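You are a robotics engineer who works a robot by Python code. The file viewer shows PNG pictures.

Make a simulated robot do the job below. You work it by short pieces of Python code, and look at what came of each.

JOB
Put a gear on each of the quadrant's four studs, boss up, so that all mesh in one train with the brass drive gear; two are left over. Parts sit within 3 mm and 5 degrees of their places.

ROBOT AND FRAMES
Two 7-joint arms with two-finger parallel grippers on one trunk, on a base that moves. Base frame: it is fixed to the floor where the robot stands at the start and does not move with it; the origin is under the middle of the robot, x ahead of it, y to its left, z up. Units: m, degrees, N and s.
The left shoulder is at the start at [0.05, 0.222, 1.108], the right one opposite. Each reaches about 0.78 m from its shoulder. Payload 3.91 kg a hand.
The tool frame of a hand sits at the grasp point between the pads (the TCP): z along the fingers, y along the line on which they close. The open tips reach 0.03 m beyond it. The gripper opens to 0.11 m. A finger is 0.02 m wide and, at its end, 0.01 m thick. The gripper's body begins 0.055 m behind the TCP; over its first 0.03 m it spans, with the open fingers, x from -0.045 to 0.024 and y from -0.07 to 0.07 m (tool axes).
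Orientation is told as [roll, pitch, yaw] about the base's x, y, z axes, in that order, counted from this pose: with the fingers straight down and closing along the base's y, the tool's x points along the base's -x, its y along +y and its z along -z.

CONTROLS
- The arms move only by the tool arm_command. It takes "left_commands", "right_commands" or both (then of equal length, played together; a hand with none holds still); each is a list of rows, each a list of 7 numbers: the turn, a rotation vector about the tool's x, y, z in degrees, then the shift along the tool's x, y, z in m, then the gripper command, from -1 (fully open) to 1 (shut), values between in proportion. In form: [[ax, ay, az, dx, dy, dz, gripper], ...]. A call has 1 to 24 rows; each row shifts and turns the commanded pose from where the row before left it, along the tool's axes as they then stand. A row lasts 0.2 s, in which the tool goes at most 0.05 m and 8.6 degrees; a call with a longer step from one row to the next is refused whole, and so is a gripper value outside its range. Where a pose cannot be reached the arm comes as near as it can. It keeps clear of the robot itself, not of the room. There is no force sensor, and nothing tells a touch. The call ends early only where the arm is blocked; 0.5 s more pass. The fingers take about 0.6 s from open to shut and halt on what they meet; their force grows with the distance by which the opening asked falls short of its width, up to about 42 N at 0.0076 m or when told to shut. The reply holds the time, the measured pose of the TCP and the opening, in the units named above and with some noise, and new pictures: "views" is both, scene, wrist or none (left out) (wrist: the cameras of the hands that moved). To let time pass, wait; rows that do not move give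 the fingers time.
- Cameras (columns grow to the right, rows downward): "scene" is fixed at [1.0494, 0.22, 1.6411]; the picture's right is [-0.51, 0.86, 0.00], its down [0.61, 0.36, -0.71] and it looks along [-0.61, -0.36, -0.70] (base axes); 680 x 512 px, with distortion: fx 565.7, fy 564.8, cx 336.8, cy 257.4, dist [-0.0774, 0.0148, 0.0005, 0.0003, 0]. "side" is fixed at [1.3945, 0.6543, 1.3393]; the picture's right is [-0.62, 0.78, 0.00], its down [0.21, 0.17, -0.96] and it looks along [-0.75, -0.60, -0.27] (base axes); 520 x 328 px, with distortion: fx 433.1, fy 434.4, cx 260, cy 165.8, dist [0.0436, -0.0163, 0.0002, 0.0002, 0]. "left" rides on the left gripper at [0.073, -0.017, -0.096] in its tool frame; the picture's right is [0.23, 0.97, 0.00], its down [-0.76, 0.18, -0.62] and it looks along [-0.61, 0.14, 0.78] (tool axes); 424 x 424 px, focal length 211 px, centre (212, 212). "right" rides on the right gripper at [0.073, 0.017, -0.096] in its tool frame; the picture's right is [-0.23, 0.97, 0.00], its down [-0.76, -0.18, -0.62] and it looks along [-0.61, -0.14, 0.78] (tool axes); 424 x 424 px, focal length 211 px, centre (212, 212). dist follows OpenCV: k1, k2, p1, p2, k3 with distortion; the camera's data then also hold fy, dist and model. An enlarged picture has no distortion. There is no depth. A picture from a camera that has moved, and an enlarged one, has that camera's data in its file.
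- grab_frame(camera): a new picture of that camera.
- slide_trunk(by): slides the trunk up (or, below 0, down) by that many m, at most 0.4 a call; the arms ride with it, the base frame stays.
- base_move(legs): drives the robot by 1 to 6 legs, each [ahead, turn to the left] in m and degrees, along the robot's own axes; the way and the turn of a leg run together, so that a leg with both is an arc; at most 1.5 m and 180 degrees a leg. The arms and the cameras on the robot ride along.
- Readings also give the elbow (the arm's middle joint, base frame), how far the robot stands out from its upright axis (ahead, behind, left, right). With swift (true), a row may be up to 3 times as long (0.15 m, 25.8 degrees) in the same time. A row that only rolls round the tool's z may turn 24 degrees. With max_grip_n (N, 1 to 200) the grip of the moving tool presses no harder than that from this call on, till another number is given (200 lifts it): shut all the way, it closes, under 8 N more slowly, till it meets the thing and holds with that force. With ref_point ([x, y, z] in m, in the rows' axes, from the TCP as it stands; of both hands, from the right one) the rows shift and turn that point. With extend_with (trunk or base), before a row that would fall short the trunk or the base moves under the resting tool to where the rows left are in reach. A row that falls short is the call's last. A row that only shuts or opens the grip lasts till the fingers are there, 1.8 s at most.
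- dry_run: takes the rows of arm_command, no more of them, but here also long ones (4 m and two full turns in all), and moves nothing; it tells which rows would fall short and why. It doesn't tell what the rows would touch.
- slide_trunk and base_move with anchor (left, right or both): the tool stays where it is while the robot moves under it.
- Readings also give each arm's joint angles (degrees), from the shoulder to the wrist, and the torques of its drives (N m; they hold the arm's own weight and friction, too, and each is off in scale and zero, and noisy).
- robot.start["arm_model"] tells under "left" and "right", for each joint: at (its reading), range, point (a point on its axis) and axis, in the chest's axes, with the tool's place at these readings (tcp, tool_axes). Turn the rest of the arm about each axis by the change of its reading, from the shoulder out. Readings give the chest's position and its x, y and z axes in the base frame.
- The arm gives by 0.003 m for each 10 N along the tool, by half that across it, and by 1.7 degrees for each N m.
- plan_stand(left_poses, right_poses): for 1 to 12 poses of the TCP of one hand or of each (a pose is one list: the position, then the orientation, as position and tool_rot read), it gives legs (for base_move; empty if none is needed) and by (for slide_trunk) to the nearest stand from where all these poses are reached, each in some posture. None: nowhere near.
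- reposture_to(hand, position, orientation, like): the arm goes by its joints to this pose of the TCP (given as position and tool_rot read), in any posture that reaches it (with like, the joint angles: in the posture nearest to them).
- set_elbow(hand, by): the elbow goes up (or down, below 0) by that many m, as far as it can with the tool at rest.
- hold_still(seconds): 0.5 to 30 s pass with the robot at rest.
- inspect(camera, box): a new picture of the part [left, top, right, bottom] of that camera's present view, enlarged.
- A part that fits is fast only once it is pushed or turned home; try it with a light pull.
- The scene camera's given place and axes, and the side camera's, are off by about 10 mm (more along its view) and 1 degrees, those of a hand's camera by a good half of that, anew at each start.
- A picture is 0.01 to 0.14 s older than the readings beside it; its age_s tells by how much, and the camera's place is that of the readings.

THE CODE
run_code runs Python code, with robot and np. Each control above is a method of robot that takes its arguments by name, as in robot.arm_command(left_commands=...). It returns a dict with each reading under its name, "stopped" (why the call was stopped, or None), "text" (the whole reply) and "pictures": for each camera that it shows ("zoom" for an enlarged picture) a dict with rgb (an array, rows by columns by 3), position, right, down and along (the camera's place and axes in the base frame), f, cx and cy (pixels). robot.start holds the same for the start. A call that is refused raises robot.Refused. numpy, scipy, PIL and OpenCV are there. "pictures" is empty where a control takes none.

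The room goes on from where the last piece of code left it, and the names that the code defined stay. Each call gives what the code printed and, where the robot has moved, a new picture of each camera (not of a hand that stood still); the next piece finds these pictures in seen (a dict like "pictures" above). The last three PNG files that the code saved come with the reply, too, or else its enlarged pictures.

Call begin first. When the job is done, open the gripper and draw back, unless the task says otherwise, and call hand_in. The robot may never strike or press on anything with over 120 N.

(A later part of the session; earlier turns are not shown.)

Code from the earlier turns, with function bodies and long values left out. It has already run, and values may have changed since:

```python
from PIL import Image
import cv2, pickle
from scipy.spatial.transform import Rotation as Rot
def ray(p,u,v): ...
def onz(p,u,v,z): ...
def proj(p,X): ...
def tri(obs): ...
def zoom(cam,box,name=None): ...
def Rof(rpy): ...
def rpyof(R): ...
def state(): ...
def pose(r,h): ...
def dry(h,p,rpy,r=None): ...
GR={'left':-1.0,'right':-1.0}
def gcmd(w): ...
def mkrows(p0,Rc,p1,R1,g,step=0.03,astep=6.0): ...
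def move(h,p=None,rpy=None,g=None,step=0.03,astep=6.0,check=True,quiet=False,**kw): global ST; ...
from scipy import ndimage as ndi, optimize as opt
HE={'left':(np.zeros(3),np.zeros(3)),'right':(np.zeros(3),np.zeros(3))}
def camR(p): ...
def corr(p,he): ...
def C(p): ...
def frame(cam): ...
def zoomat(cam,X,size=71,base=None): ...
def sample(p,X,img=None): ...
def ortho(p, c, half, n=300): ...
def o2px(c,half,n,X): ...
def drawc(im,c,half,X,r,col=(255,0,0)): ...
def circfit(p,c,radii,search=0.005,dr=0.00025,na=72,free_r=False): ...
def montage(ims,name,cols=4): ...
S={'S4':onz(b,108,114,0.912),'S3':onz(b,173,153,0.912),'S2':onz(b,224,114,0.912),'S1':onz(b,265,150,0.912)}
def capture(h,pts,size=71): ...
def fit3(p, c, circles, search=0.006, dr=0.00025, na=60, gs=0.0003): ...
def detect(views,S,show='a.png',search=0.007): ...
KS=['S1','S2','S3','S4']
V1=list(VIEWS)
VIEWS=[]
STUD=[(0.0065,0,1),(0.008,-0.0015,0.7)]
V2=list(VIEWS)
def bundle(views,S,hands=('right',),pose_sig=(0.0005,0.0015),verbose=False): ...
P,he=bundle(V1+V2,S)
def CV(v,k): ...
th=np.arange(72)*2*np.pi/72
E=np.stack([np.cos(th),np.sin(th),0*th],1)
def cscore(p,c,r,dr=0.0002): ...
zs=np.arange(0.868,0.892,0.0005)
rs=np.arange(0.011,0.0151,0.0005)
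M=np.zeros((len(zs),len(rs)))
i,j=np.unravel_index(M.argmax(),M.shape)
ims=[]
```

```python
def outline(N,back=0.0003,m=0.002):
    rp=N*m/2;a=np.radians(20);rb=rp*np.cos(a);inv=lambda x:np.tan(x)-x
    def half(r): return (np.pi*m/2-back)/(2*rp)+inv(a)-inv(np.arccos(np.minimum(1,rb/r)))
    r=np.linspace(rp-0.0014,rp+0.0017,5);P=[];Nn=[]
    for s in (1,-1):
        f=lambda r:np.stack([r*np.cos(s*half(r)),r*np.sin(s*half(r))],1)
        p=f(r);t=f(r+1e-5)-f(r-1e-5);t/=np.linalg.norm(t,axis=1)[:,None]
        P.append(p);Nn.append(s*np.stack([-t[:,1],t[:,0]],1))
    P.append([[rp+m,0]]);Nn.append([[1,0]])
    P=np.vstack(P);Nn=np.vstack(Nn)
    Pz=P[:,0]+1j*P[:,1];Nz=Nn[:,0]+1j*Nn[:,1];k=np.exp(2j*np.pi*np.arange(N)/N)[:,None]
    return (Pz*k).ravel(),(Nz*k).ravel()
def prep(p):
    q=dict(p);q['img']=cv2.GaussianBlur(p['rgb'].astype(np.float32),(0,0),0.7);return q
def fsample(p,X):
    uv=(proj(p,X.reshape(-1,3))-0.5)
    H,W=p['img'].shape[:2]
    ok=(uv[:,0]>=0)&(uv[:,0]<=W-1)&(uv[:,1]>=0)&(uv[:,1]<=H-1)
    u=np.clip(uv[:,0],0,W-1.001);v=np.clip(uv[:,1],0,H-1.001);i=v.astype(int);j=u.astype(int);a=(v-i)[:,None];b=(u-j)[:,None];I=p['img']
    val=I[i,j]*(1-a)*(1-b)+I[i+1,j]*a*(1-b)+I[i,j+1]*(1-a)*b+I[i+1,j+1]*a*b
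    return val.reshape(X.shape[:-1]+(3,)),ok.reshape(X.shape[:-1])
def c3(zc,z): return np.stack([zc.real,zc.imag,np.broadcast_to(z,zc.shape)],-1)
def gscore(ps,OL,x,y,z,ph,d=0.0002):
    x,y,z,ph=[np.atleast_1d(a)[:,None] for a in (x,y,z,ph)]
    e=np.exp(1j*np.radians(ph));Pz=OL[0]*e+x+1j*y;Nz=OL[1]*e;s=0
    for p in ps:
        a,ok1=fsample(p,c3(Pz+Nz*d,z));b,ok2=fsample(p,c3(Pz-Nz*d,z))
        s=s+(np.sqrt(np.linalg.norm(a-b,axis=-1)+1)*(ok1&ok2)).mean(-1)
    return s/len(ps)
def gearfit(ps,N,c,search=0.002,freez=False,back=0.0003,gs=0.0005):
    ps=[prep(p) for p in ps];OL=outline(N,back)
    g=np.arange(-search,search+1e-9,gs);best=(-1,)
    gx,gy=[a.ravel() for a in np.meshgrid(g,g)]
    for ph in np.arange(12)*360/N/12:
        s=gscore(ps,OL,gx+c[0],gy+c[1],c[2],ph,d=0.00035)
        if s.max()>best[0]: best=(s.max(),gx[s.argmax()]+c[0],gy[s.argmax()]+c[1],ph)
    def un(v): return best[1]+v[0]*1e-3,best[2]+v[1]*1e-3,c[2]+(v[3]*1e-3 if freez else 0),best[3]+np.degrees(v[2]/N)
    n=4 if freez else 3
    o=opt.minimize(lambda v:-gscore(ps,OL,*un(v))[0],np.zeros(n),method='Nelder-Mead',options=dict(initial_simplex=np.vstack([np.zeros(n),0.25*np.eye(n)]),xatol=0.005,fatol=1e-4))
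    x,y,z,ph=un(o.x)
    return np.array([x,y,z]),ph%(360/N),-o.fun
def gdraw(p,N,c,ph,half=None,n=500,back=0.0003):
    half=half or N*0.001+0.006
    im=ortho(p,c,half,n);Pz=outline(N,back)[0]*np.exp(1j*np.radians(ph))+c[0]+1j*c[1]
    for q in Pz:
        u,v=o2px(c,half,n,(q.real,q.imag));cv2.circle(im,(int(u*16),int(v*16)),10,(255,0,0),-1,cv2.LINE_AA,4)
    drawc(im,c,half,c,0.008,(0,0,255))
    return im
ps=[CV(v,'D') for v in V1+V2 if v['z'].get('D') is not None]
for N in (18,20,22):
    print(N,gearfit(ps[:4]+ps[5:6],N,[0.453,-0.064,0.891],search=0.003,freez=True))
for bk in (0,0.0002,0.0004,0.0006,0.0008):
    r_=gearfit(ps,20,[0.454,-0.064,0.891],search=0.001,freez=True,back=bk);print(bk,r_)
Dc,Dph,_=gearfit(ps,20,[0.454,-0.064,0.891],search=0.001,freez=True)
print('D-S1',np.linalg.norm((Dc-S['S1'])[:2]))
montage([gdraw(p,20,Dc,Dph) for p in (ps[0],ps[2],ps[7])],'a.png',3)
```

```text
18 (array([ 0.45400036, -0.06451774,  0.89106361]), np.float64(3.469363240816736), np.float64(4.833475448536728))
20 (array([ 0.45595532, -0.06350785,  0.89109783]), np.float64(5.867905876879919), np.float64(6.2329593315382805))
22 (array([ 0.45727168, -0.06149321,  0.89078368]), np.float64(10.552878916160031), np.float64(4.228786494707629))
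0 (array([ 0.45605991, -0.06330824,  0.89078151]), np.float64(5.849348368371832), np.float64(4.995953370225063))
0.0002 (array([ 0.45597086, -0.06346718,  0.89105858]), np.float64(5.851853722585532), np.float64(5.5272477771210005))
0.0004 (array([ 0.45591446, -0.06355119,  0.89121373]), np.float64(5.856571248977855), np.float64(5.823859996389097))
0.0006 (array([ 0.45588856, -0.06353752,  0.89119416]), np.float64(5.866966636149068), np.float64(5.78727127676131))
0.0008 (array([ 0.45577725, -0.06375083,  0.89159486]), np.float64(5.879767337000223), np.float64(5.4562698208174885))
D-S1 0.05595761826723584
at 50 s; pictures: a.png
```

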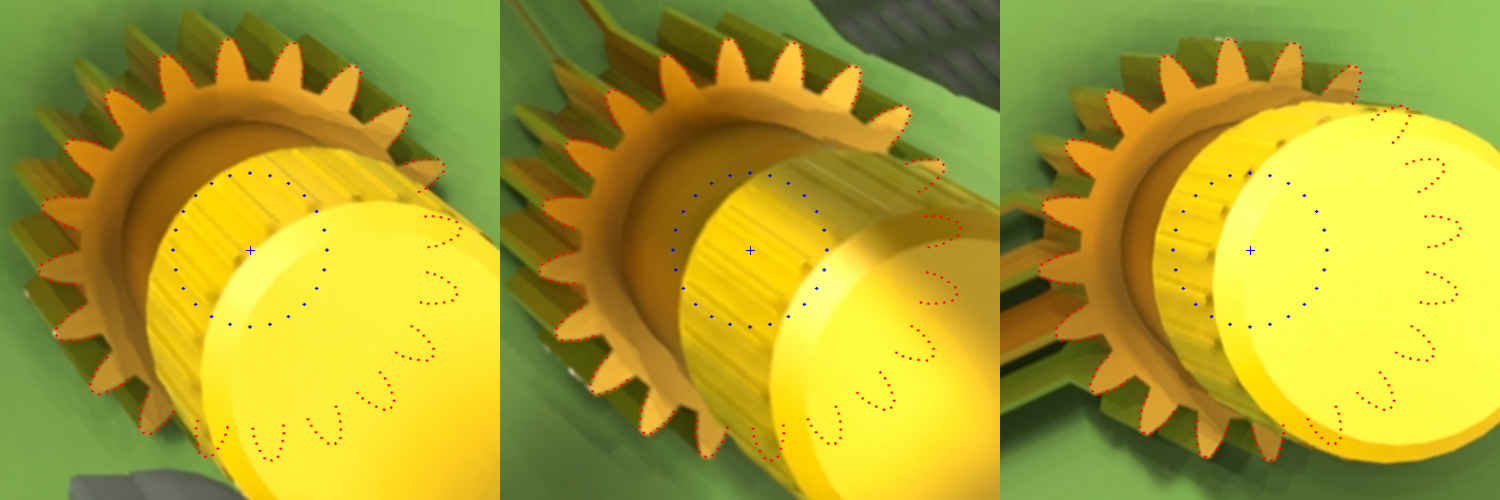

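```python
S['D']=Dc.copy()
Dph0=Dph
def zoomfit(cam,c,rad,base=None):
    base=base or frame(cam)
    uv=proj(C(base),np.array(c)+E*rad);lo=uv.min(0);hi=uv.max(0);sz=min(424,max(71,(hi-lo).max()));m=(lo+hi)/2
    l=int(np.clip(round(m[0]-sz/2),0,424-sz));t=int(np.clip(round(m[1]-sz/2),0,424-sz))
    p=zoom(cam,[l,t,l+sz,t+sz]);p['cam']=cam;return p
g36=np.array([0.543,0.098,0.873]);Zs=[]
move('right',[0.49,-0.1,1.02],[0,0,0])
for p,rpy in [([0.56,0.09,1.0],[0,0,0]),([0.50,0.08,0.98],[0,0,0]),([0.54,0.07,0.98],[0,0,-40])]:
    move('right',p,rpy,astep=8);ST=state();Zs.append(zoomfit('right',g36,0.052))
montage([z['rgb'] for z in Zs],'a.png',3)
```

```text
right [0.4869, -0.0997, 1.021] [0.2, 0.1, -0.3] 0.1098 err mm [-3.1  0.3  1. ] [109.7, 30.0, -95.8, 96.0, -72.5, 92.3, -114.3]
right [0.5605, 0.0886, 0.9984] [0.2, 0.1, 0.2] 0.1098 err mm [ 0.5 -1.4 -1.6] [102.7, -13.9, -96.5, 40.6, -74.6, 93.1, -126.1]
right [0.4991, 0.0818, 0.98] [0.0, -0.1, 0.2] 0.1098 err mm [-0.9  1.8  0. ] [103.5, -3.5, -96.2, 68.6, -74.9, 88.5, -109.1]
right [0.5414, 0.0709, 0.9822] [-0.3, 0.0, -40.1] 0.1098 err mm [1.4 0.9 2.2] [103.5, -6.0, -99.8, 56.5, -72.6, 88.5, -78.9]
at 57 s; pictures: scene, right, side, a.png
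```

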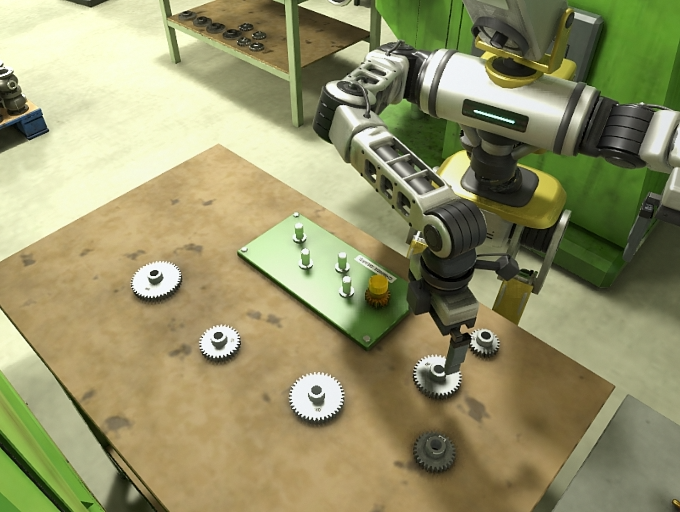

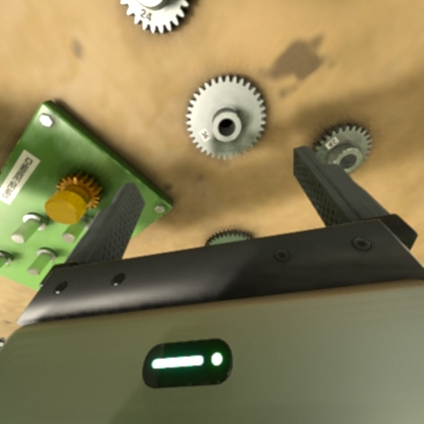

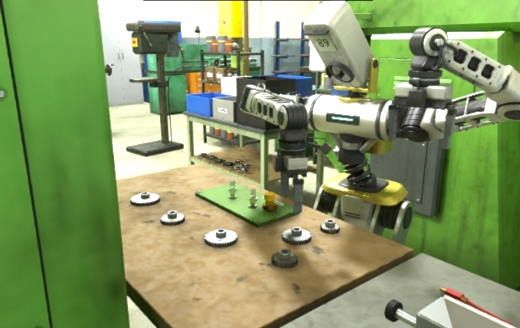

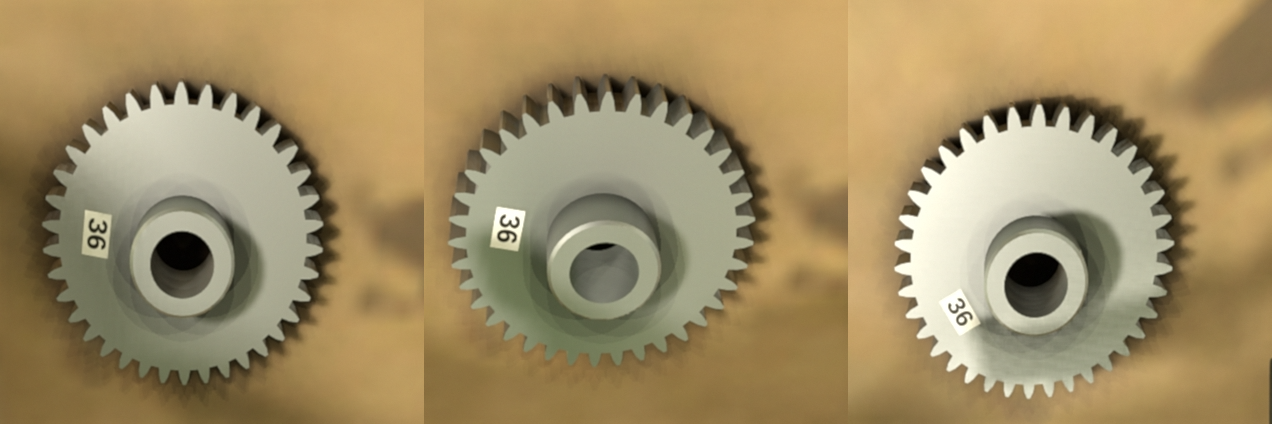

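```python
def gfind(p,N,c,search=0.012):
    # coarse search then fine fit
    q=prep(p);q['img']=cv2.GaussianBlur(q['img'],(0,0),1.0);OL=outline(N,0.0005)
    sub=np.arange(len(OL[0])).reshape(N,-1)[:,[2,7,10]].ravel();OLs=(OL[0][sub],OL[1][sub])
    g=np.arange(-search,search+1e-9,0.0007);gx,gy=[a.ravel() for a in np.meshgrid(g,g)];best=(-1,)
    for ph in np.arange(8)*360/N/8:
        s=gscore([q],OLs,gx+c[0],gy+c[1],c[2],ph,d=0.0006)
        if s.max()>best[0]: best=(s.max(),gx[s.argmax()]+c[0],gy[s.argmax()]+c[1])
    return gearfit([p],N,[best[1],best[2],c[2]],search=0.001,freez=True,back=0.0005)
ims=[];F=[]
for z in Zs:
    c,ph,s=gfind(C(z),36,g36);print(np.round(c*1000,2),ph,s);ims.append(gdraw(C(z),36,c,ph));F.append(c)
montage(ims,'a.png',3)
dz=np.arange(-0.014,0.026,0.0005);rs=np.arange(0.007,0.016,0.00025);M=np.zeros((len(dz),len(rs)))
for z,c in zip(Zs,F):
    p=prep(C(z))
    for i,d_ in enumerate(dz):
        X=c+[0,0,d_]+E[None]*rs[:,None,None]
        M[i]+=np.sqrt(np.linalg.norm(fsample(p,X+E*0.0002)[0]-fsample(p,X-E*0.0002)[0],axis=-1)+1).mean(-1)
pk=(M==ndi.maximum_filter(M,3))&(M>8)
print(sorted([(round(M[i,j],1),round(dz[i]*1000,1),round(rs[j]*1000,2)) for i,j in zip(*np.nonzero(pk))],reverse=True)[:10])
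```

```text
[543.18  90.23 870.78] 7.374591480498631 9.008251586168079
[543.37  89.18 871.35] 7.354701419256344 7.636289173508451
[541.16  89.02 869.91] 7.475641301489764 10.31039153351467
[(np.float64(29.5), np.float64(15.0), np.float64(8.25)), (np.float64(19.6), np.float64(15.0), np.float64(12.75)), (np.float64(18.9), np.float64(13.5), np.float64(13.25)), (np.float64(14.5), np.float64(-0.5), np.float64(13.25)), (np.float64(13.2), np.float64(7.5), np.float64(14.75)), (np.float64(13.1), np.float64(20.5), np.float64(9.25)), (np.float64(13.1), np.float64(1.5), np.float64(13.75)), (np.float64(12.6), np.float64(23.5), np.float64(10.0)), (np.float64(12.4), np.float64(5.0), np.float64(14.25)), (np.float64(12.1), np.float64(-10.5), np.float64(8.0))]
at 57 s; pictures: a.png
```

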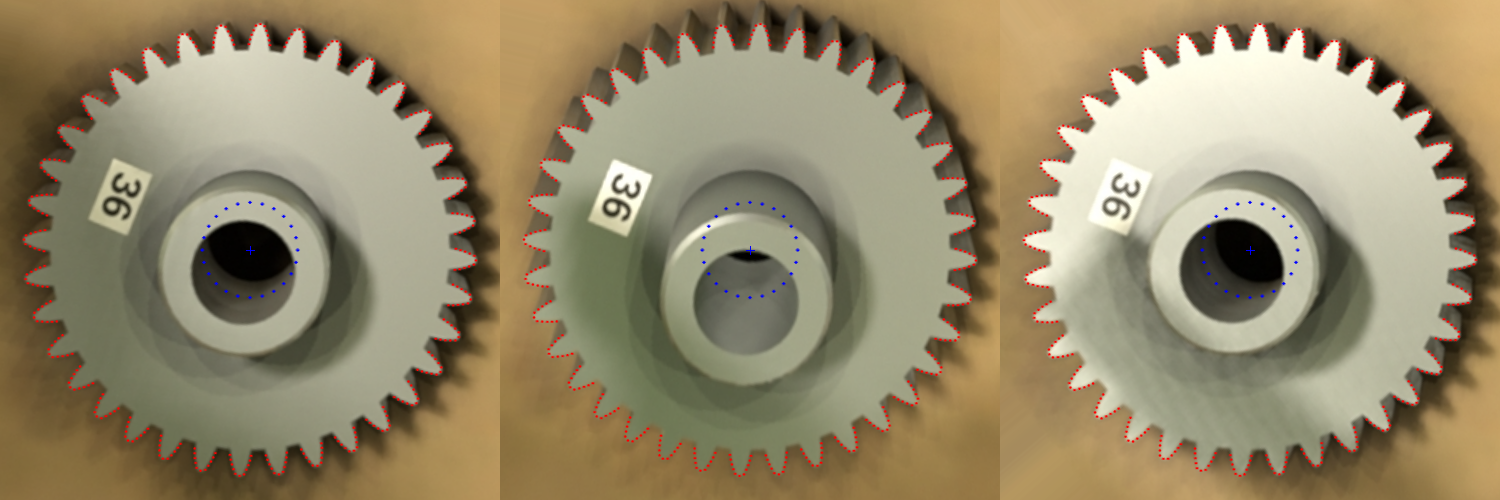

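```python
def perr(h,p,rpy):
    p0,Rc=pose(ST,h)
    return np.array(p)-p0,Rot.from_matrix(Rof(rpy)@Rc.T).as_rotvec(degrees=True)
def fine(h,p,rpy,tol=0.0003,atol=0.2,n=5,verbose=False):
    global ST
    for i in range(n):
        e,a=perr(h,p,rpy)
        if verbose: print('  e',np.round(e*1000,1),np.round(a,2))
        if np.abs(e).max()<=tol and np.abs(a).max()<=atol: break
        move(h,p,rpy,check=False,quiet=True)
    e,a=perr(h,p,rpy)
    print(h,ST[h+'_position'],ST[h+'_tool_rot'],ST[h+'_grip_width'],'left to go',np.round(e*1000,1),np.round(a,2),'tries',i)
g36=np.array([0.5415,0.089,0.8705])
move('right',[0.5415,0.089,0.94],[0,0,-30],g=gcmd(0.05),step=0.015)
fine('right',[0.5415,0.089,0.94],[0,0,-30],verbose=True)
ST=state()
z=zoomfit('right',g36,0.055)
c,ph,s=gfind(C(z),36,g36,0.003);print(np.round(c*1000,2),ph,s)
z2=zoom('right',[140,120,290,270]);z2['cam']='right'
p0,Rc=pose(ST,'right');w=ST['right_grip_width']/2
im=cv2.resize(z2['rgb'],None,fx=2,fy=2,interpolation=cv2.INTER_CUBIC)
for sx in(-1,1):
    for sy in (-1,1):
        for zz in (0.03,0.02,0.01,0.0):
            u,v=proj(C(z2),p0+Rc@[0.01*sx,w*sy,zz])[0]*2;cv2.circle(im,(int(u),int(v)),2,(255,0,0),-1)
Image.fromarray(im).save('a.png')
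Image.fromarray(gdraw(C(z),36,c,ph)).save('b.png')
```

```text
right [0.5416, 0.0903, 0.9391] [0.0, -0.2, -30.2] 0.0499 err mm [ 0.1  1.3 -0.9] [98.8, -9.5, -101.3, 53.6, -75.6, 85.0, -88.1]
  e [-0.1 -1.3  0.9] [0.1  0.17 0.2 ]
  e [ 0.8  1.6 -0.1] [-0.32 -0.16 -0.1 ]
  e [-1.8  1.4  1.6] [0.19 0.12 0.3 ]
  e [ 3.2 -0.1 -1.4] [ 0.1   0.17 -0.2 ]
  e [-1.6 -0.1  0.5] [-0.32 -0.16 -0.3 ]
right [0.5421, 0.09, 0.9404] [0.0, -0.3, -30.3] 0.0499 left to go [-0.6 -1.  -0.4] [0.15 0.26 0.3 ] tries 4
[541.73  88.27 872.05] 7.428623547206268 8.866259050097394
at 61 s; pictures: scene, right, side, a.png, b.png
```

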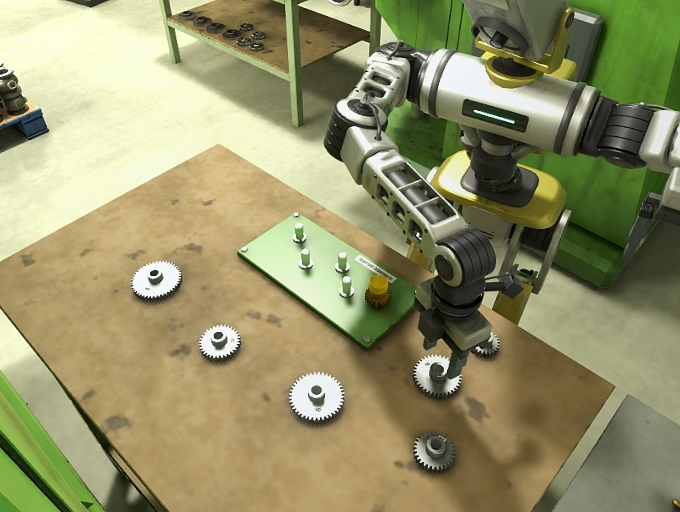

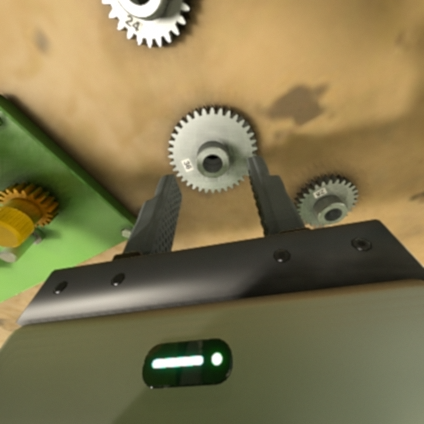

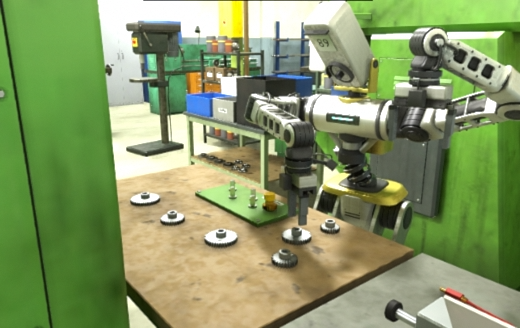

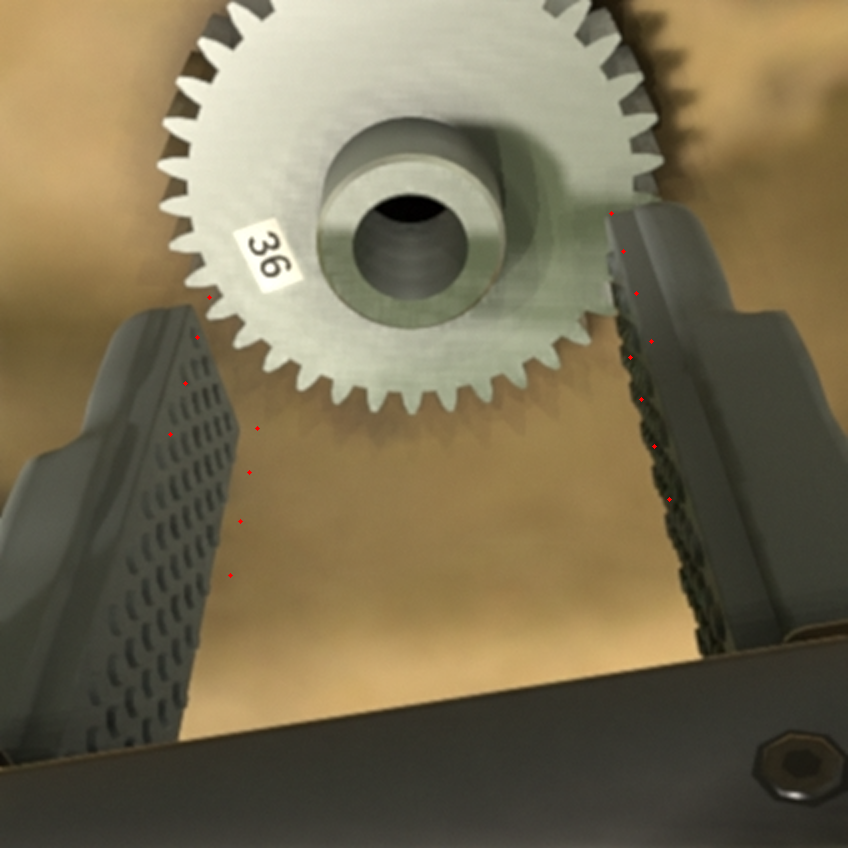

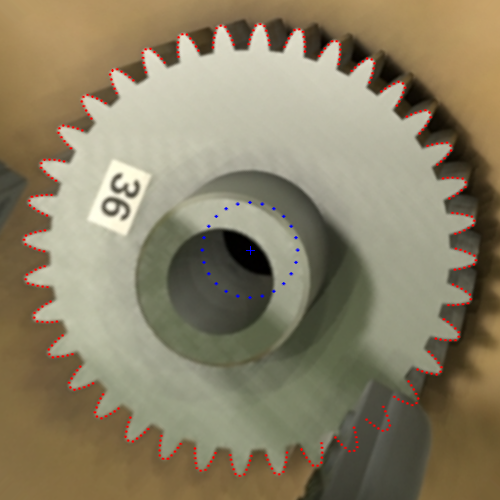

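```python
def stepw(h,d=(0,0,0),rv=(0,0,0),n=1,pad=0,**kw):
    # shift d and turn rv given in base axes
    global ST
    p0,Rc=pose(ST,h)
    rows=[[float(x) for x in list(Rc.T@np.array(rv)/n)+list(Rc.T@np.array(d)/n)+[GR[h]]]]*n+[[0,0,0,0,0,0,GR[h]]]*pad
    ST=robot.arm_command(**{h+'_commands':rows},**kw)
    if ST['stopped']: print('STOPPED',ST['stopped'])
    return ST
pr=np.array(ST['right_position']);cum=np.zeros(3)
def log(t): print(t,'cmd',np.round(cum*1000,1),'meas',np.round((np.array(ST['right_position'])-pr)*1000,1),ST['right_tool_rot'],ST['time'],ST['right_joint angles'],ST['chest position'])
log('start')
for i in range(2): ST=state();log('hold')
for i in range(2): stepw('right');log('zero')
for d in [(0.001,0,0)]*3+[(-0.001,0,0)]*3+[(0,0.001,0)]*2+[(0,-0.001,0)]*2:
    stepw('right',d);cum+=d;log('step')
    ST=state();log('  hold')
```

```text
start cmd [0. 0. 0.] meas [0. 0. 0.] [0.0, -0.3, -30.3] 61.1 [98.8, -9.8, -101.2, 53.2, -75.5, 85.2, -88.3] [0.0506, 0.0001, 1.1082]
hold cmd [0. 0. 0.] meas [-0.1  0.1  0. ] [0.0, -0.2, -30.3] 61.6 [98.8, -9.8, -101.2, 53.2, -75.5, 85.2, -88.3] [0.0506, 0.0001, 1.1082]
hold cmd [0. 0. 0.] meas [-0.1  0.   0. ] [0.0, -0.2, -30.3] 62.1 [98.8, -9.8, -101.2, 53.2, -75.5, 85.2, -88.3] [0.0506, 0.0001, 1.1082]
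zero cmd [0. 0. 0.] meas [0. 0. 0.] [0.0, -0.2, -30.3] 62.4 [98.8, -9.7, -101.2, 53.2, -75.5, 85.2, -88.3] [0.0506, 0.0001, 1.1082]
zero cmd [0. 0. 0.] meas [0. 0. 0.] [0.0, -0.2, -30.3] 62.7 [98.8, -9.7, -101.2, 53.2, -75.5, 85.2, -88.3] [0.0506, 0.0001, 1.1082]
step cmd [1. 0. 0.] meas [ 1.2 -0.9  1. ] [0.0, -0.2, -30.3] 63.2 [98.8, -9.6, -101.2, 53.2, -75.6, 85.2, -88.4] [0.0506, 0.0001, 1.1082]
  hold cmd [1. 0. 0.] meas [ 1.2 -0.9  1. ] [0.0, -0.2, -30.3] 63.7 [98.8, -9.6, -101.2, 53.2, -75.6, 85.2, -88.4] [0.0506, 0.0001, 1.1082]
step cmd [2. 0. 0.] meas [ 0.7 -0.5  0.9] [0.0, -0.2, -30.3] 64.1 [98.8, -9.9, -101.2, 52.6, -75.5, 85.3, -88.7] [0.0506, 0.0001, 1.1082]
  hold cmd [2. 0. 0.] meas [ 0.5 -0.4  0.7] [0.0, -0.2, -30.3] 64.6 [98.7, -9.9, -101.2, 52.7, -75.6, 85.3, -88.7] [0.0506, 0.0001, 1.1082]
step cmd [3. 0. 0.] meas [ 1.8  0.7 -0.6] [0.0, -0.2, -30.3] 65.0 [98.7, -10.1, -101.2, 52.2, -75.5, 85.3, -88.9] [0.0506, 0.0001, 1.1082]
  hold cmd [3. 0. 0.] meas [ 1.7  0.7 -0.7] [0.0, -0.2, -30.3] 65.5 [98.7, -10.1, -101.2, 52.2, -75.6, 85.3, -88.9] [0.0506, 0.0001, 1.1082]
step cmd [2. 0. 0.] meas [ 1.7  0.7 -0.7] [0.0, -0.2, -30.3] 65.8 [98.7, -10.1, -101.2, 52.2, -75.6, 85.3, -88.9] [0.0506, 0.0001, 1.1082]
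  hold cmd [2. 0. 0.] meas [ 1.7  0.7 -0.7] [0.0, -0.2, -30.3] 66.3 [98.7, -10.1, -101.2, 52.2, -75.6, 85.3, -88.9] [0.0506, 0.0001, 1.1082]
step cmd [1. 0. 0.] meas [ 0.6 -0.3  0.3] [0.0, -0.3, -30.3] 66.9 [98.8, -9.7, -101.2, 53.2, -75.6, 85.2, -88.4] [0.0506, 0.0001, 1.1082]
  hold cmd [1. 0. 0.] meas [ 0.8 -0.5  0.4] [0.0, -0.3, -30.3] 67.4 [98.8, -9.7, -101.2, 53.1, -75.6, 85.2, -88.4] [0.0506, 0.0001, 1.1082]
step cmd [0. 0. 0.] meas [-0.9  0.  -0.2] [0.0, -0.2, -30.3] 67.9 [98.8, -9.6, -101.2, 53.6, -75.6, 85.1, -88.1] [0.0506, 0.0001, 1.1082]
  hold cmd [0. 0. 0.] meas [-0.7 -0.1  0. ] [0.0, -0.3, -30.3] 68.4 [98.8, -9.6, -101.2, 53.6, -75.6, 85.1, -88.1] [0.0506, 0.0001, 1.1082]
step cmd [0. 1. 0.] meas [-0.8  1.  -1.3] [0.0, -0.2, -30.3] 69.1 [98.8, -9.9, -101.2, 53.0, -75.6, 85.2, -88.3] [0.0506, 0.0002, 1.1082]
  hold cmd [0. 1. 0.] meas [-1.2  0.6 -0.5] [0.0, -0.2, -30.3] 69.6 [98.8, -9.8, -101.2, 53.2, -75.6, 85.2, -88.3] [0.0506, 0.0001, 1.1082]
step cmd [0. 2. 0.] meas [-1.4  1.4  0.2] [0.0, -0.2, -30.3] 69.9 [98.8, -9.9, -101.2, 53.1, -75.6, 85.2, -88.2] [0.0506, 0.0001, 1.1082]
  hold cmd [0. 2. 0.] meas [-1.4  1.5  0.2] [0.0, -0.2, -30.3] 70.4 [98.8, -9.9, -101.1, 53.1, -75.6, 85.2, -88.2] [0.0506, 0.0001, 1.1082]
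step cmd [0. 1. 0.] meas [-1.5  1.5  0.2] [0.0, -0.2, -30.3] 70.7 [98.8, -9.9, -101.1, 53.1, -75.6, 85.2, -88.2] [0.0506, 0.0001, 1.1082]
  hold cmd [0. 1. 0.] meas [-1.5  1.6  0.2] [0.0, -0.2, -30.3] 71.2 [98.8, -9.9, -101.1, 53.1, -75.6, 85.2, -88.2] [0.0506, 0.0001, 1.1082]
step cmd [0. 0. 0.] meas [-2.6 -0.2  0.1] [0.0, -0.2, -30.3] 71.9 [98.8, -9.6, -101.2, 53.7, -75.6, 85.1, -88.0] [0.0506, 0.0001, 1.1082]
  hold cmd [0. 0. 0.] meas [-2.4 -0.3  0.3] [0.0, -0.2, -30.3] 72.4 [98.9, -9.5, -101.2, 53.7, -75.6, 85.1, -88.0] [0.0506, 0.0001, 1.1082]
at 72 s; pictures: scene, side
```

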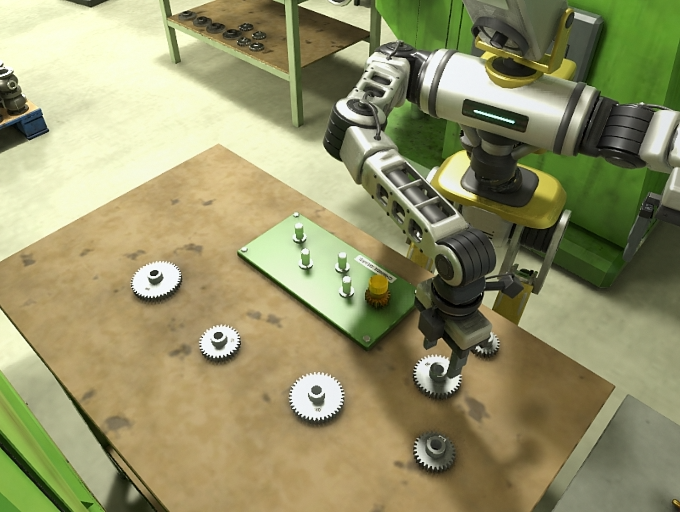

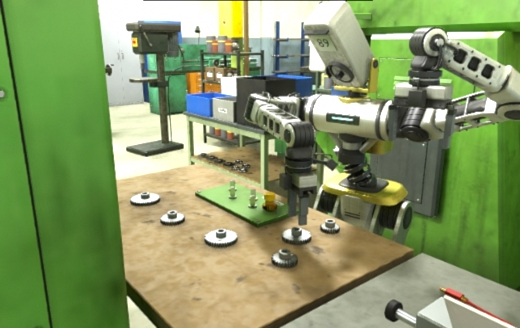

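```python
CMD={h:list(pose(ST,h)) for h in('left','right')}
CMD['right'][0]=pr+np.array([-0.0009,0,0.0001])
def go(h,p=None,rpy=None,g=None,step=0.03,astep=6.0,check=False,quiet=False,k=0.3,pad=0,**kw):
    global ST
    p0,Rc=CMD[h]
    p1=p0 if p is None else np.array(p,float)
    R1=Rc if rpy is None else Rof(rpy)
    if g is not None: GR[h]=g
    rows=mkrows(p0,Rc,p1,R1,GR[h],step,astep)+[[0,0,0,0,0,0,GR[h]]]*pad
    if check:
        t=robot.dry_run(**{h+'_commands':rows[:24]})['text']
        if 'every row is in reach' not in t: raise RuntimeError(t)
    for i in range(0,len(rows),24):
        ST=robot.arm_command(**{h+'_commands':rows[i:i+24]},**kw)
        if ST['stopped'] or 'short' in ST['text']:
            CMD[h]=list(pose(ST,h));raise RuntimeError(ST['text'])
    pm,Rm=pose(ST,h);rv=Rot.from_matrix(Rm@R1.T).as_rotvec()
    CMD[h]=[p1+np.array(k)*(pm-p1),Rot.from_rotvec(np.min(k)*rv).as_matrix()@R1]
    if not quiet: print(h,ST[h+'_position'],ST[h+'_tool_rot'],ST[h+'_grip_width'],'err mm',np.round((pm-p1)*1000,1),'tq',ST[h+'_joint torques'])
    return ST
def fine(h,p,rpy,tol=0.0006,ztol=0.001,atol=0.35,n=12,verbose=False):
    for i in range(n):
        e,a=perr(h,p,rpy)
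        if verbose: print('  e',np.round(e*1000,1),np.round(a,2))
        if np.linalg.norm(e[:2])<=tol and abs(e[2])<=ztol and np.abs(a).max()<=atol: break
        go(h,p,rpy,quiet=True,pad=1)
    e,a=perr(h,p,rpy)
    print(h,ST[h+'_position'],ST[h+'_tool_rot'],ST[h+'_grip_width'],'left to go',np.round(e*1000,1),np.round(a,2),'tries',i)
gx=[0.5417,0.0882]
go('right',gx+[0.925],[0,0,-30],step=0.008)
go('right',gx+[0.912],[0,0,-30],step=0.005)
ST=state()
z=zoomfit('right',g36,0.045)
c,ph,s=gfind(C(z),36,[*gx,0.8715],0.002);print(np.round(c*1000,2),ph,s)
Image.fromarray(z['rgb']).resize((848,848),Image.BICUBIC).save('a.png')
```

```text
right [0.5412, 0.0874, 0.9258] [-0.4, 0.1, -29.7] 0.0499 err mm [-0.5 -0.8  0.8] tq [12.67, 1.46, 5.21, -0.63, -0.04, 0.0, 0.06]
right [0.5422, 0.088, 0.9102] [-0.4, 0.1, -29.7] 0.0499 err mm [ 0.5 -0.2 -1.8] tq [12.62, 0.49, 4.77, -0.86, 0.0, 0.01, -0.05]
[542.27  89.23 871.54] 7.417972921177323 7.907532423213357
at 74 s; pictures: scene, right, side, a.png
```

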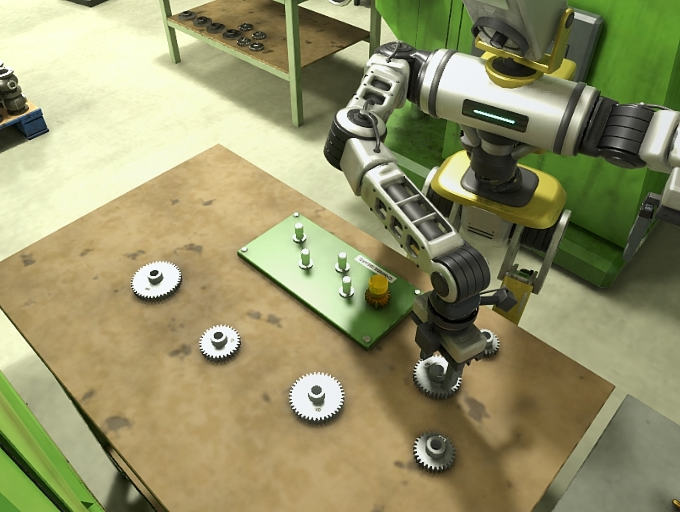

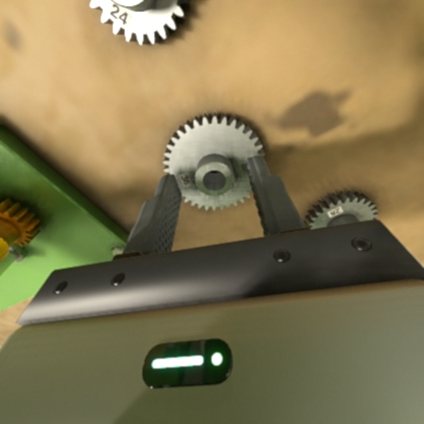

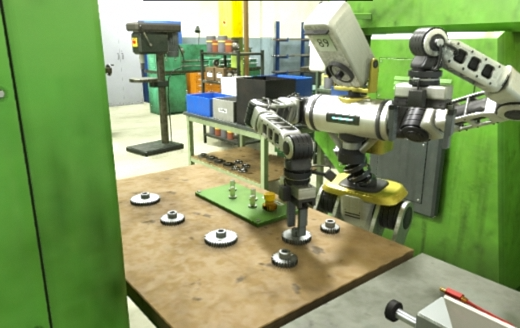

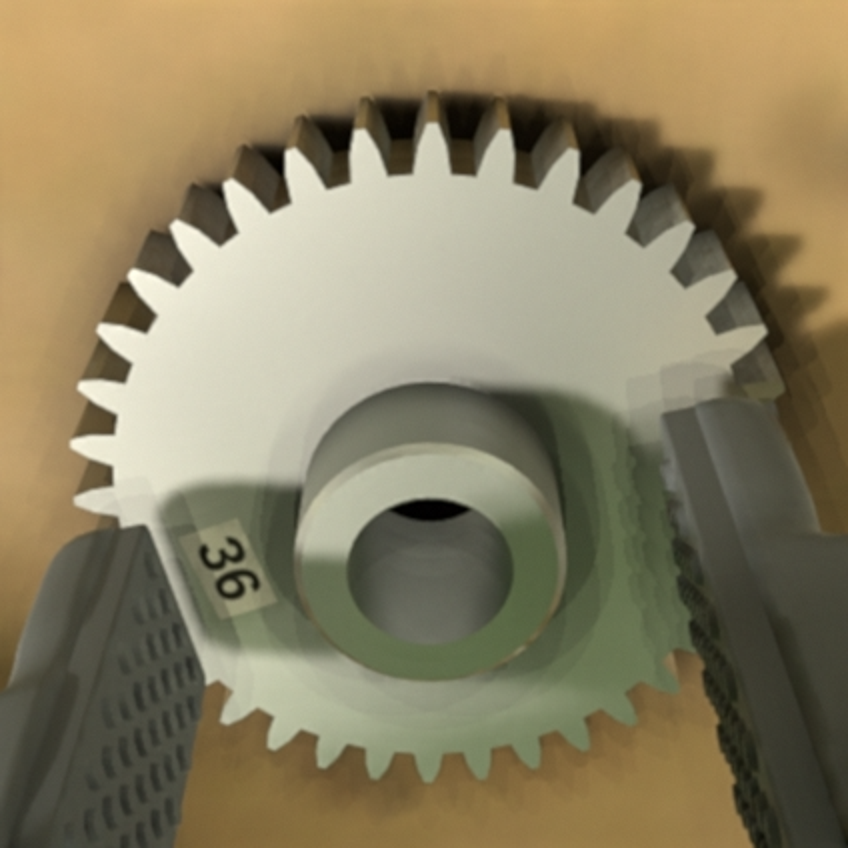

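```python
def grip(h,g,**kw):
    global ST
    GR[h]=g
    ST=robot.arm_command(**{h+'_commands':[[0,0,0,0,0,0,g]]*2},**kw)
    print('grip',ST[h+'_grip_width'],ST[h+'_position'],ST[h+'_tool_rot'],ST['stopped'])
def intool(h,c,ph,p=None):
    p0,Rc=pose(ST,h);return Rc.T@(c-p0),(ph-ST[h+'_tool_rot'][2])
gx=[0.5422,0.089]
go('right',gx+[0.9045],[0,0,-30],step=0.003)
fine('right',gx+[0.9045],[0,0,-30],tol=0.0008,atol=0.4,n=6)
grip('right',gcmd(0.034))
grip('right',1.0,max_grip_n=200);ST=state()
z=zoomfit('right',g36,0.045);c,ph,s=gfind(C(z),36,[*gx,0.8715],0.002);print(np.round(c*1000,2),ph,s,intool('right',c,ph))
ims=[gdraw(C(z),36,c,ph)]
off,_=intool('right',c,ph)
go('right',gx+[0.925],[0,0,-30],step=0.005);ST=state()
p0,Rc=pose(ST,'right')
z=zoomfit('right',p0+Rc@off,0.045);c,ph,s=gfind(C(z),36,p0+Rc@off,0.002);print(np.round(c*1000,2),ph,s,intool('right',c,ph),ST['right_grip_width'])
ims.append(gdraw(C(z),36,c,ph));montage(ims,'a.png',2)
```

```text
right [0.542, 0.0894, 0.9042] [0.1, -0.1, -30.3] 0.0499 err mm [-0.2  0.4 -0.3] tq [12.37, 0.64, 4.65, -0.97, 0.0, 0.04, -0.07]
right [0.542, 0.0894, 0.9042] [0.1, -0.1, -30.3] 0.0499 left to go [ 0.2 -0.4  0.3] [-0.04  0.14  0.3 ] tries 0
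grip 0.0339 [0.5419, 0.0893, 0.9047] [0.1, -0.1, -30.3] None
grip 0.0262 [0.5419, 0.0893, 0.9046] [0.1, -0.1, -30.3] None
[541.69  89.57 871.19] 7.416737003180123 7.873746988474262 (array([0.00035028, 0.00012344, 0.03340883]), np.float64(37.71673700318012))
right [0.5427, 0.0883, 0.9259] [0.1, -0.1, -30.3] 0.0262 err mm [ 0.5 -0.7  0.9] tq [14.78, 2.19, 5.94, -1.31, 0.02, 0.18, -0.07]
[541.97  87.55 891.92] 7.2943079744083255 7.974881420119169 (array([ 0.00094146, -0.00092513,  0.03377357]), np.float64(37.59430797440832)) 0.0262
at 79 s; pictures: scene, right, side, a.png
```

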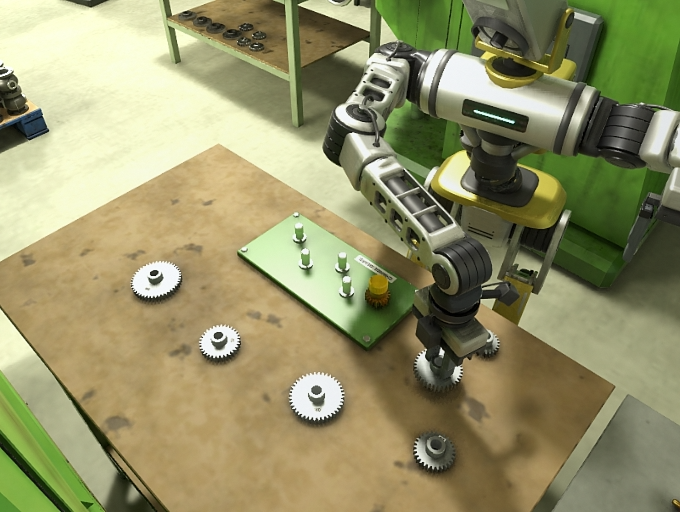

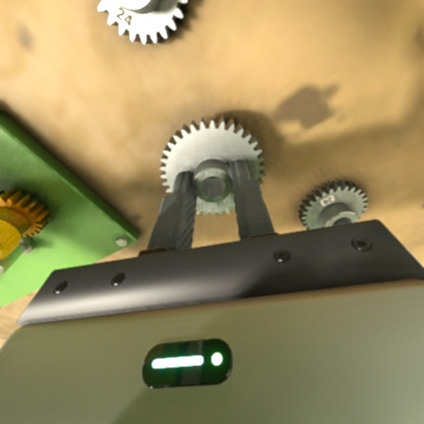

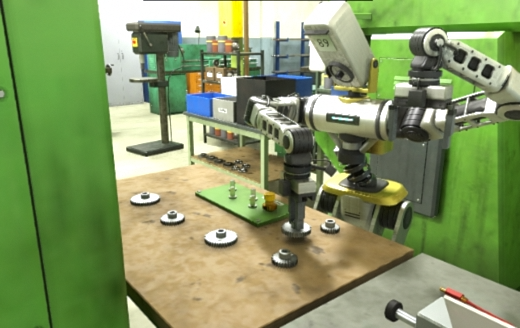

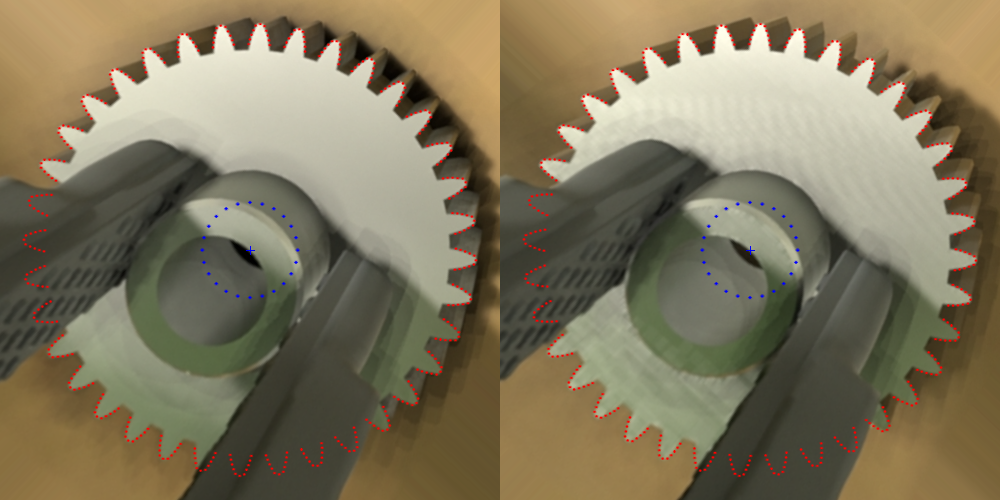

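```python
def mount(views,h):
    ts=[];rs=[]
    for v in views:
        p0,Rc=pose(v['st'],h);f=v['full'];ts.append(Rc.T@(f['position']-p0));rs.append(Rc.T@camR(f))
    return np.median(ts,0),Rot.from_matrix(rs).mean().as_matrix()
MT={'right':mount(V1+V2,'right')};print(MT)
def toolof(p):
    t,Rm=MT[p['cam']];Rc=camR(p)@Rm.T;return np.array(p['position'])-Rc@t,Rc
def meshphase(cA,NA,phA,cB,NB):
    th=np.degrees(np.arctan2(cB[1]-cA[1],cB[0]-cA[0]))
    return (th+180-(phA-th)*NA/NB+180/NB)%(360/NB)
def wrap(a,p): return (a+p/2)%p-p/2
HELD={}
def held(h,N,off=None,search=0.002,show=None):
    off=HELD['off'] if off is None else off
    b=frame(h);p0,Rc=toolof(b)
    z=zoomfit(h,p0+Rc@off,N*0.001+0.006,base=b);p0,Rc=toolof(z)
    c,ph,s=gearfit([C(z)],N,p0+Rc@off,search=search,freez=True,back=0.0005)
    HELD.update(off=Rc.T@(c-p0),rel=(ph-rpyof(Rc)[2])%(360/N),N=N,c=c,ph=ph,z=z)
    print('held',np.round(c*1000,2),'ph',round(ph,2),'score',round(s,1),'off',np.round(HELD['off']*1000,2),'rel',round(HELD['rel'],2))
    return gdraw(C(z),N,c,ph)
held('right',36,np.array([0.0009,-0.0009,0.0338]))
want=meshphase(S['D'],20,Dph,S['S1'],36)
yaw=-30+wrap(want-HELD['rel']+30,10);print(want,yaw)
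def tcpfor(c,yaw): return np.array(c)-Rof([0,0,yaw])@HELD['off']
go('right',gx+[1.0],[0,0,-30],step=0.015)
go('right',tcpfor([*S['S1'][:2],0.965],yaw),[0,0,yaw],step=0.02,check=True)
go('right',tcpfor([*S['S1'][:2],0.945],yaw),[0,0,yaw],step=0.007);ST=state()
Image.fromarray(held('right',36)).save('a.png')
z=zoom('right',[90,20,330,260],'b.png')
```

```text
{'right': (array([ 0.07294224,  0.01699543, -0.09577753]), array([[-2.27355726e-01, -7.61641354e-01, -6.06804599e-01],
       [ 9.73811513e-01, -1.77363066e-01, -1.42244436e-01],
       [ 7.14520488e-04, -6.23253392e-01,  7.82019628e-01]]))}
held [542.    87.54 891.88] ph 7.31 score 7.8 off [ 0.26 -0.2  33.77] rel 7.73
1.7384535346185288 -25.992703102812868
right [0.5414, 0.0893, 0.9994] [0.0, 0.0, -29.8] 0.0262 err mm [-0.8  0.3 -0.6] tq [14.46, 2.08, 5.69, -1.36, 0.04, 0.1, -0.03]
right [0.4683, -0.1174, 0.999] [-0.1, 0.1, -26.0] 0.0262 err mm [-0.4  0.6  0.2] tq [11.47, 0.26, 7.73, -1.16, 0.06, -0.02, 0.03]
right [0.4704, -0.1175, 0.9782] [-0.1, 0.2, -26.2] 0.0262 err mm [ 1.7  0.5 -0.6] tq [11.71, 0.45, 7.17, -0.95, -0.05, -0.04, -0.07]
held [ 469.71 -118.31  943.95] ph 1.56 score 7.9 off [ 0.21 -0.25 33.78] rel 7.73
at 85 s; pictures: scene, right, side, a.png, b.png
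```

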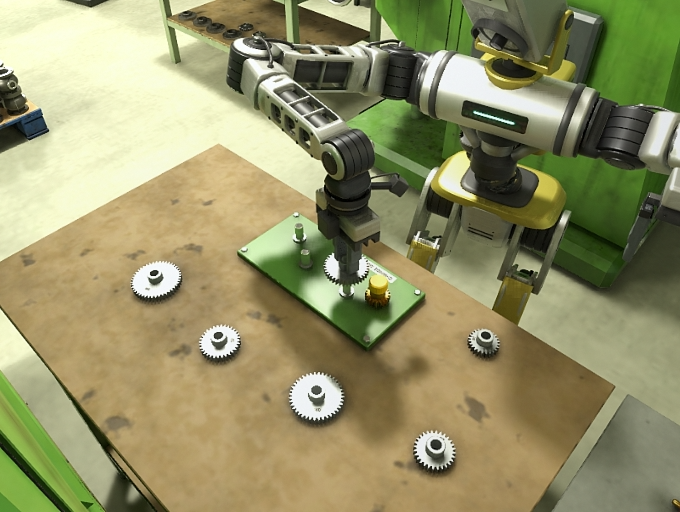

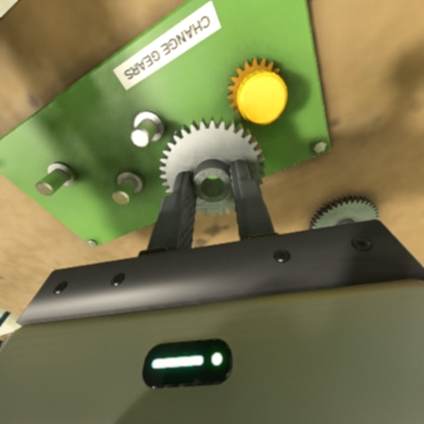

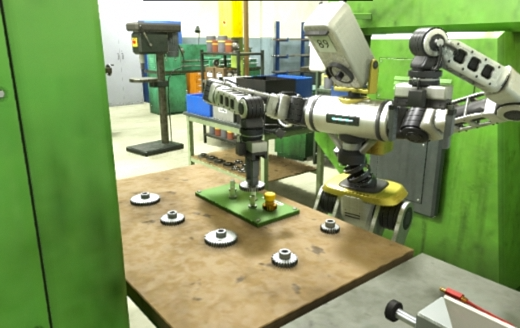

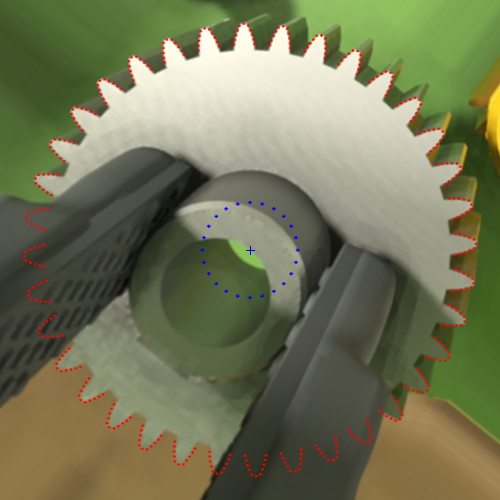

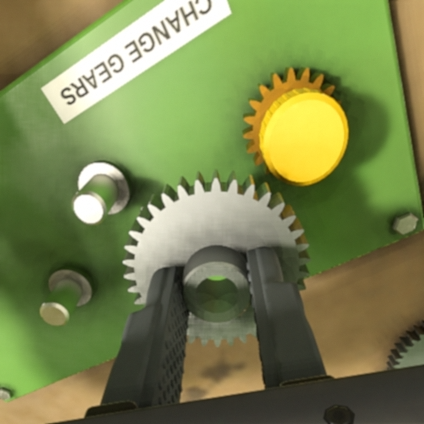

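```python
PLACED={'D':dict(N=20,c=S['D'].copy(),ph=Dph)}
def locate(h,studs,gears,target,show='a.png',N=None):
    # returns held gear centre and phase in the plate's frame
    b=frame(h);obs=[];ims=[];phs={}
    for k in studs:
        z=zoomat(h,S[k],base=b)
        if z is None: continue
        X,s=fit3(C(z),S[k],STUD,search=0.003)
        obs.append((k,C(z),proj(C(z),X)[0],S[k]));im=ortho(C(z),S[k],0.016,300);drawc(im,S[k],0.016,X,0.0065);ims.append(im)
        print(' ',k,'seen-model mm',np.round((X-S[k])[:2]*1000,2),round(s,1))
    for k in gears:
        g=PLACED[k];z=zoomfit(h,g['c'],g['N']*0.001+0.005,base=b)
        X,ph,s=gearfit([C(z)],g['N'],g['c'],search=0.002,back=0.0005)
        obs.append((k,C(z),proj(C(z),X)[0],g['c']));ims.append(gdraw(C(z),g['N'],X,ph,n=300));phs[k]=ph
        print(' ',k,'seen-model mm',np.round((X-g['c'])[:2]*1000,2),'ph',round(ph,2),round(s,1))
    im=held(h,HELD['N'],search=0.001);ims.append(cv2.resize(im,(300,300),interpolation=cv2.INTER_AREA))
    piv=np.array(b['position'])
    def T(x,X): return Rot.from_rotvec(x[:3]).apply(X-piv)+piv+x[3:]
    def res(x):
        r=[]
        for k,z,uv,X in obs:
            o,d=ray(z,*uv);o=T(x,o);d=Rot.from_rotvec(x[:3]).apply(d);Y=o+d*(X[2]-o[2])/d[2]
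            r+=list((Y-X)[:2]/(0.0001 if k in studs else 0.0002))
        return np.array(r+list(x[:3]/0.002)+list(x[3:]/0.0008))
    o=opt.least_squares(res,np.zeros(6),x_scale=0.001,loss='soft_l1');x=o.x
    c=T(x,HELD['c']);dyaw=np.degrees(x[2]);ph=HELD['ph']+dyaw
    LOC.update(bias=c-HELD['c'],c=c,ph=ph,phs={k:v+dyaw for k,v in phs.items()},dyaw=dyaw,tool=toolof(HELD['z']))
    print('bias',np.round(LOC['bias']*1000,2),'rot',np.round(np.degrees(x[:3]),2),'res',np.round(np.abs(o.fun[:-6]).max(),1),'| gear - stud mm',np.round((c-S[target])[:2]*1000,2),'face z',round(c[2]*1000,1),'ph',round(ph,2),LOC['phs'])
    print('tool(cam)-ST',np.round((LOC['tool'][0]-pose(ST,h)[0])*1000,2),np.round(rpyof(LOC['tool'][1]),2))
    if show: montage(ims,show,len(ims))
LOC={}
locate('right',['S2','S3','S4'],['D'],'S1')
```

```text
S2 seen-model mm [-0.21  0.4 ] 11.0
  S3 seen-model mm [-0.51  0.69] 6.5
  S4 seen-model mm [-0.3  1.2] 6.8
  D seen-model mm [-0.12 -0.24] ph 5.67 6.5
held [ 469.7  -118.3   943.96] ph 1.57 score 7.7 off [ 0.22 -0.24 33.77] rel 7.74
bias [0.1  0.22 0.92] rot [-0.04  0.03  0.12] res 0.3 | gear - stud mm [ 1.42 -0.03] face z 944.9 ph 1.69 {'D': np.float64(5.795074368638512)}
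tool(cam)-ST [-0.1  -0.57 -0.27] [  0.07   0.21 -26.17]
at 85 s; pictures: a.png
```

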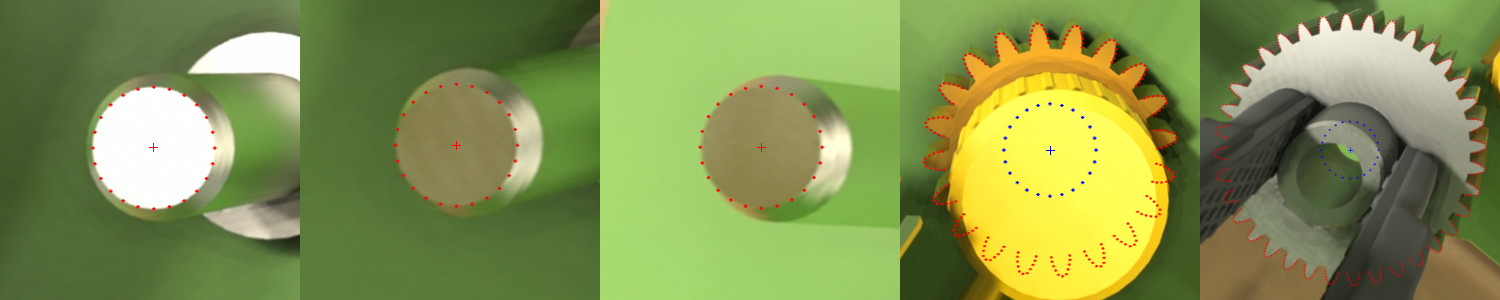

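```python
def aim(k,zface,yaw): return tcpfor(np.array([*S[k][:2],zface])-BIAS,yaw)
BIAS=LOC['bias']+(LOC['tool'][0]-pose(ST,'right')[0])*0.5
fine('right',aim('S1',0.942,yaw),[0,0,yaw],tol=0.0008)
go('right',aim('S1',0.933,yaw),[0,0,yaw],step=0.003)
go('right',aim('S1',0.9255,yaw),[0,0,yaw],step=0.003)
ST=state()
locate('right',['S2','S3','S4'],['D'],'S1')
```

```text
right [0.4693, -0.1182, 0.9762] [0.4, 0.2, -26.1] 0.0262 left to go [-0.7  0.3 -1.2] [-0.45 -0.    0.11] tries 11
right [0.4684, -0.1182, 0.9664] [-0.2, 0.2, -26.1] 0.0262 err mm [-0.2 -0.3  0.4] tq [11.91, -0.72, 7.54, -1.35, 0.1, 0.01, -0.05]
right [0.4677, -0.1176, 0.9597] [-0.2, 0.2, -26.1] 0.0262 err mm [-0.9  0.3  1.2] tq [11.57, -0.75, 7.28, -1.1, -0.01, 0.03, -0.04]
  S2 seen-model mm [ 0.73 -0.03] 11.0
  S3 seen-model mm [0.53 0.23] 6.6
  S4 seen-model mm [0.84 0.64] 7.0
  D seen-model mm [ 0.61 -0.74] ph 5.92 6.6
held [ 467.79 -118.23  924.54] ph 1.66 score 8.3 off [ 0.3  -0.21 33.63] rel 7.81
bias [-0.8   0.6   0.88] rot [0.01 0.06 0.03] res 0.5 | gear - stud mm [-1.4   0.42] face z 925.4 ph 1.69 {'D': np.float64(5.951189527049522)}
tool(cam)-ST [ 0.44 -0.7  -1.53] [ -0.18   0.08 -26.14]
at 94 s; pictures: scene, right, side, a.png
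```

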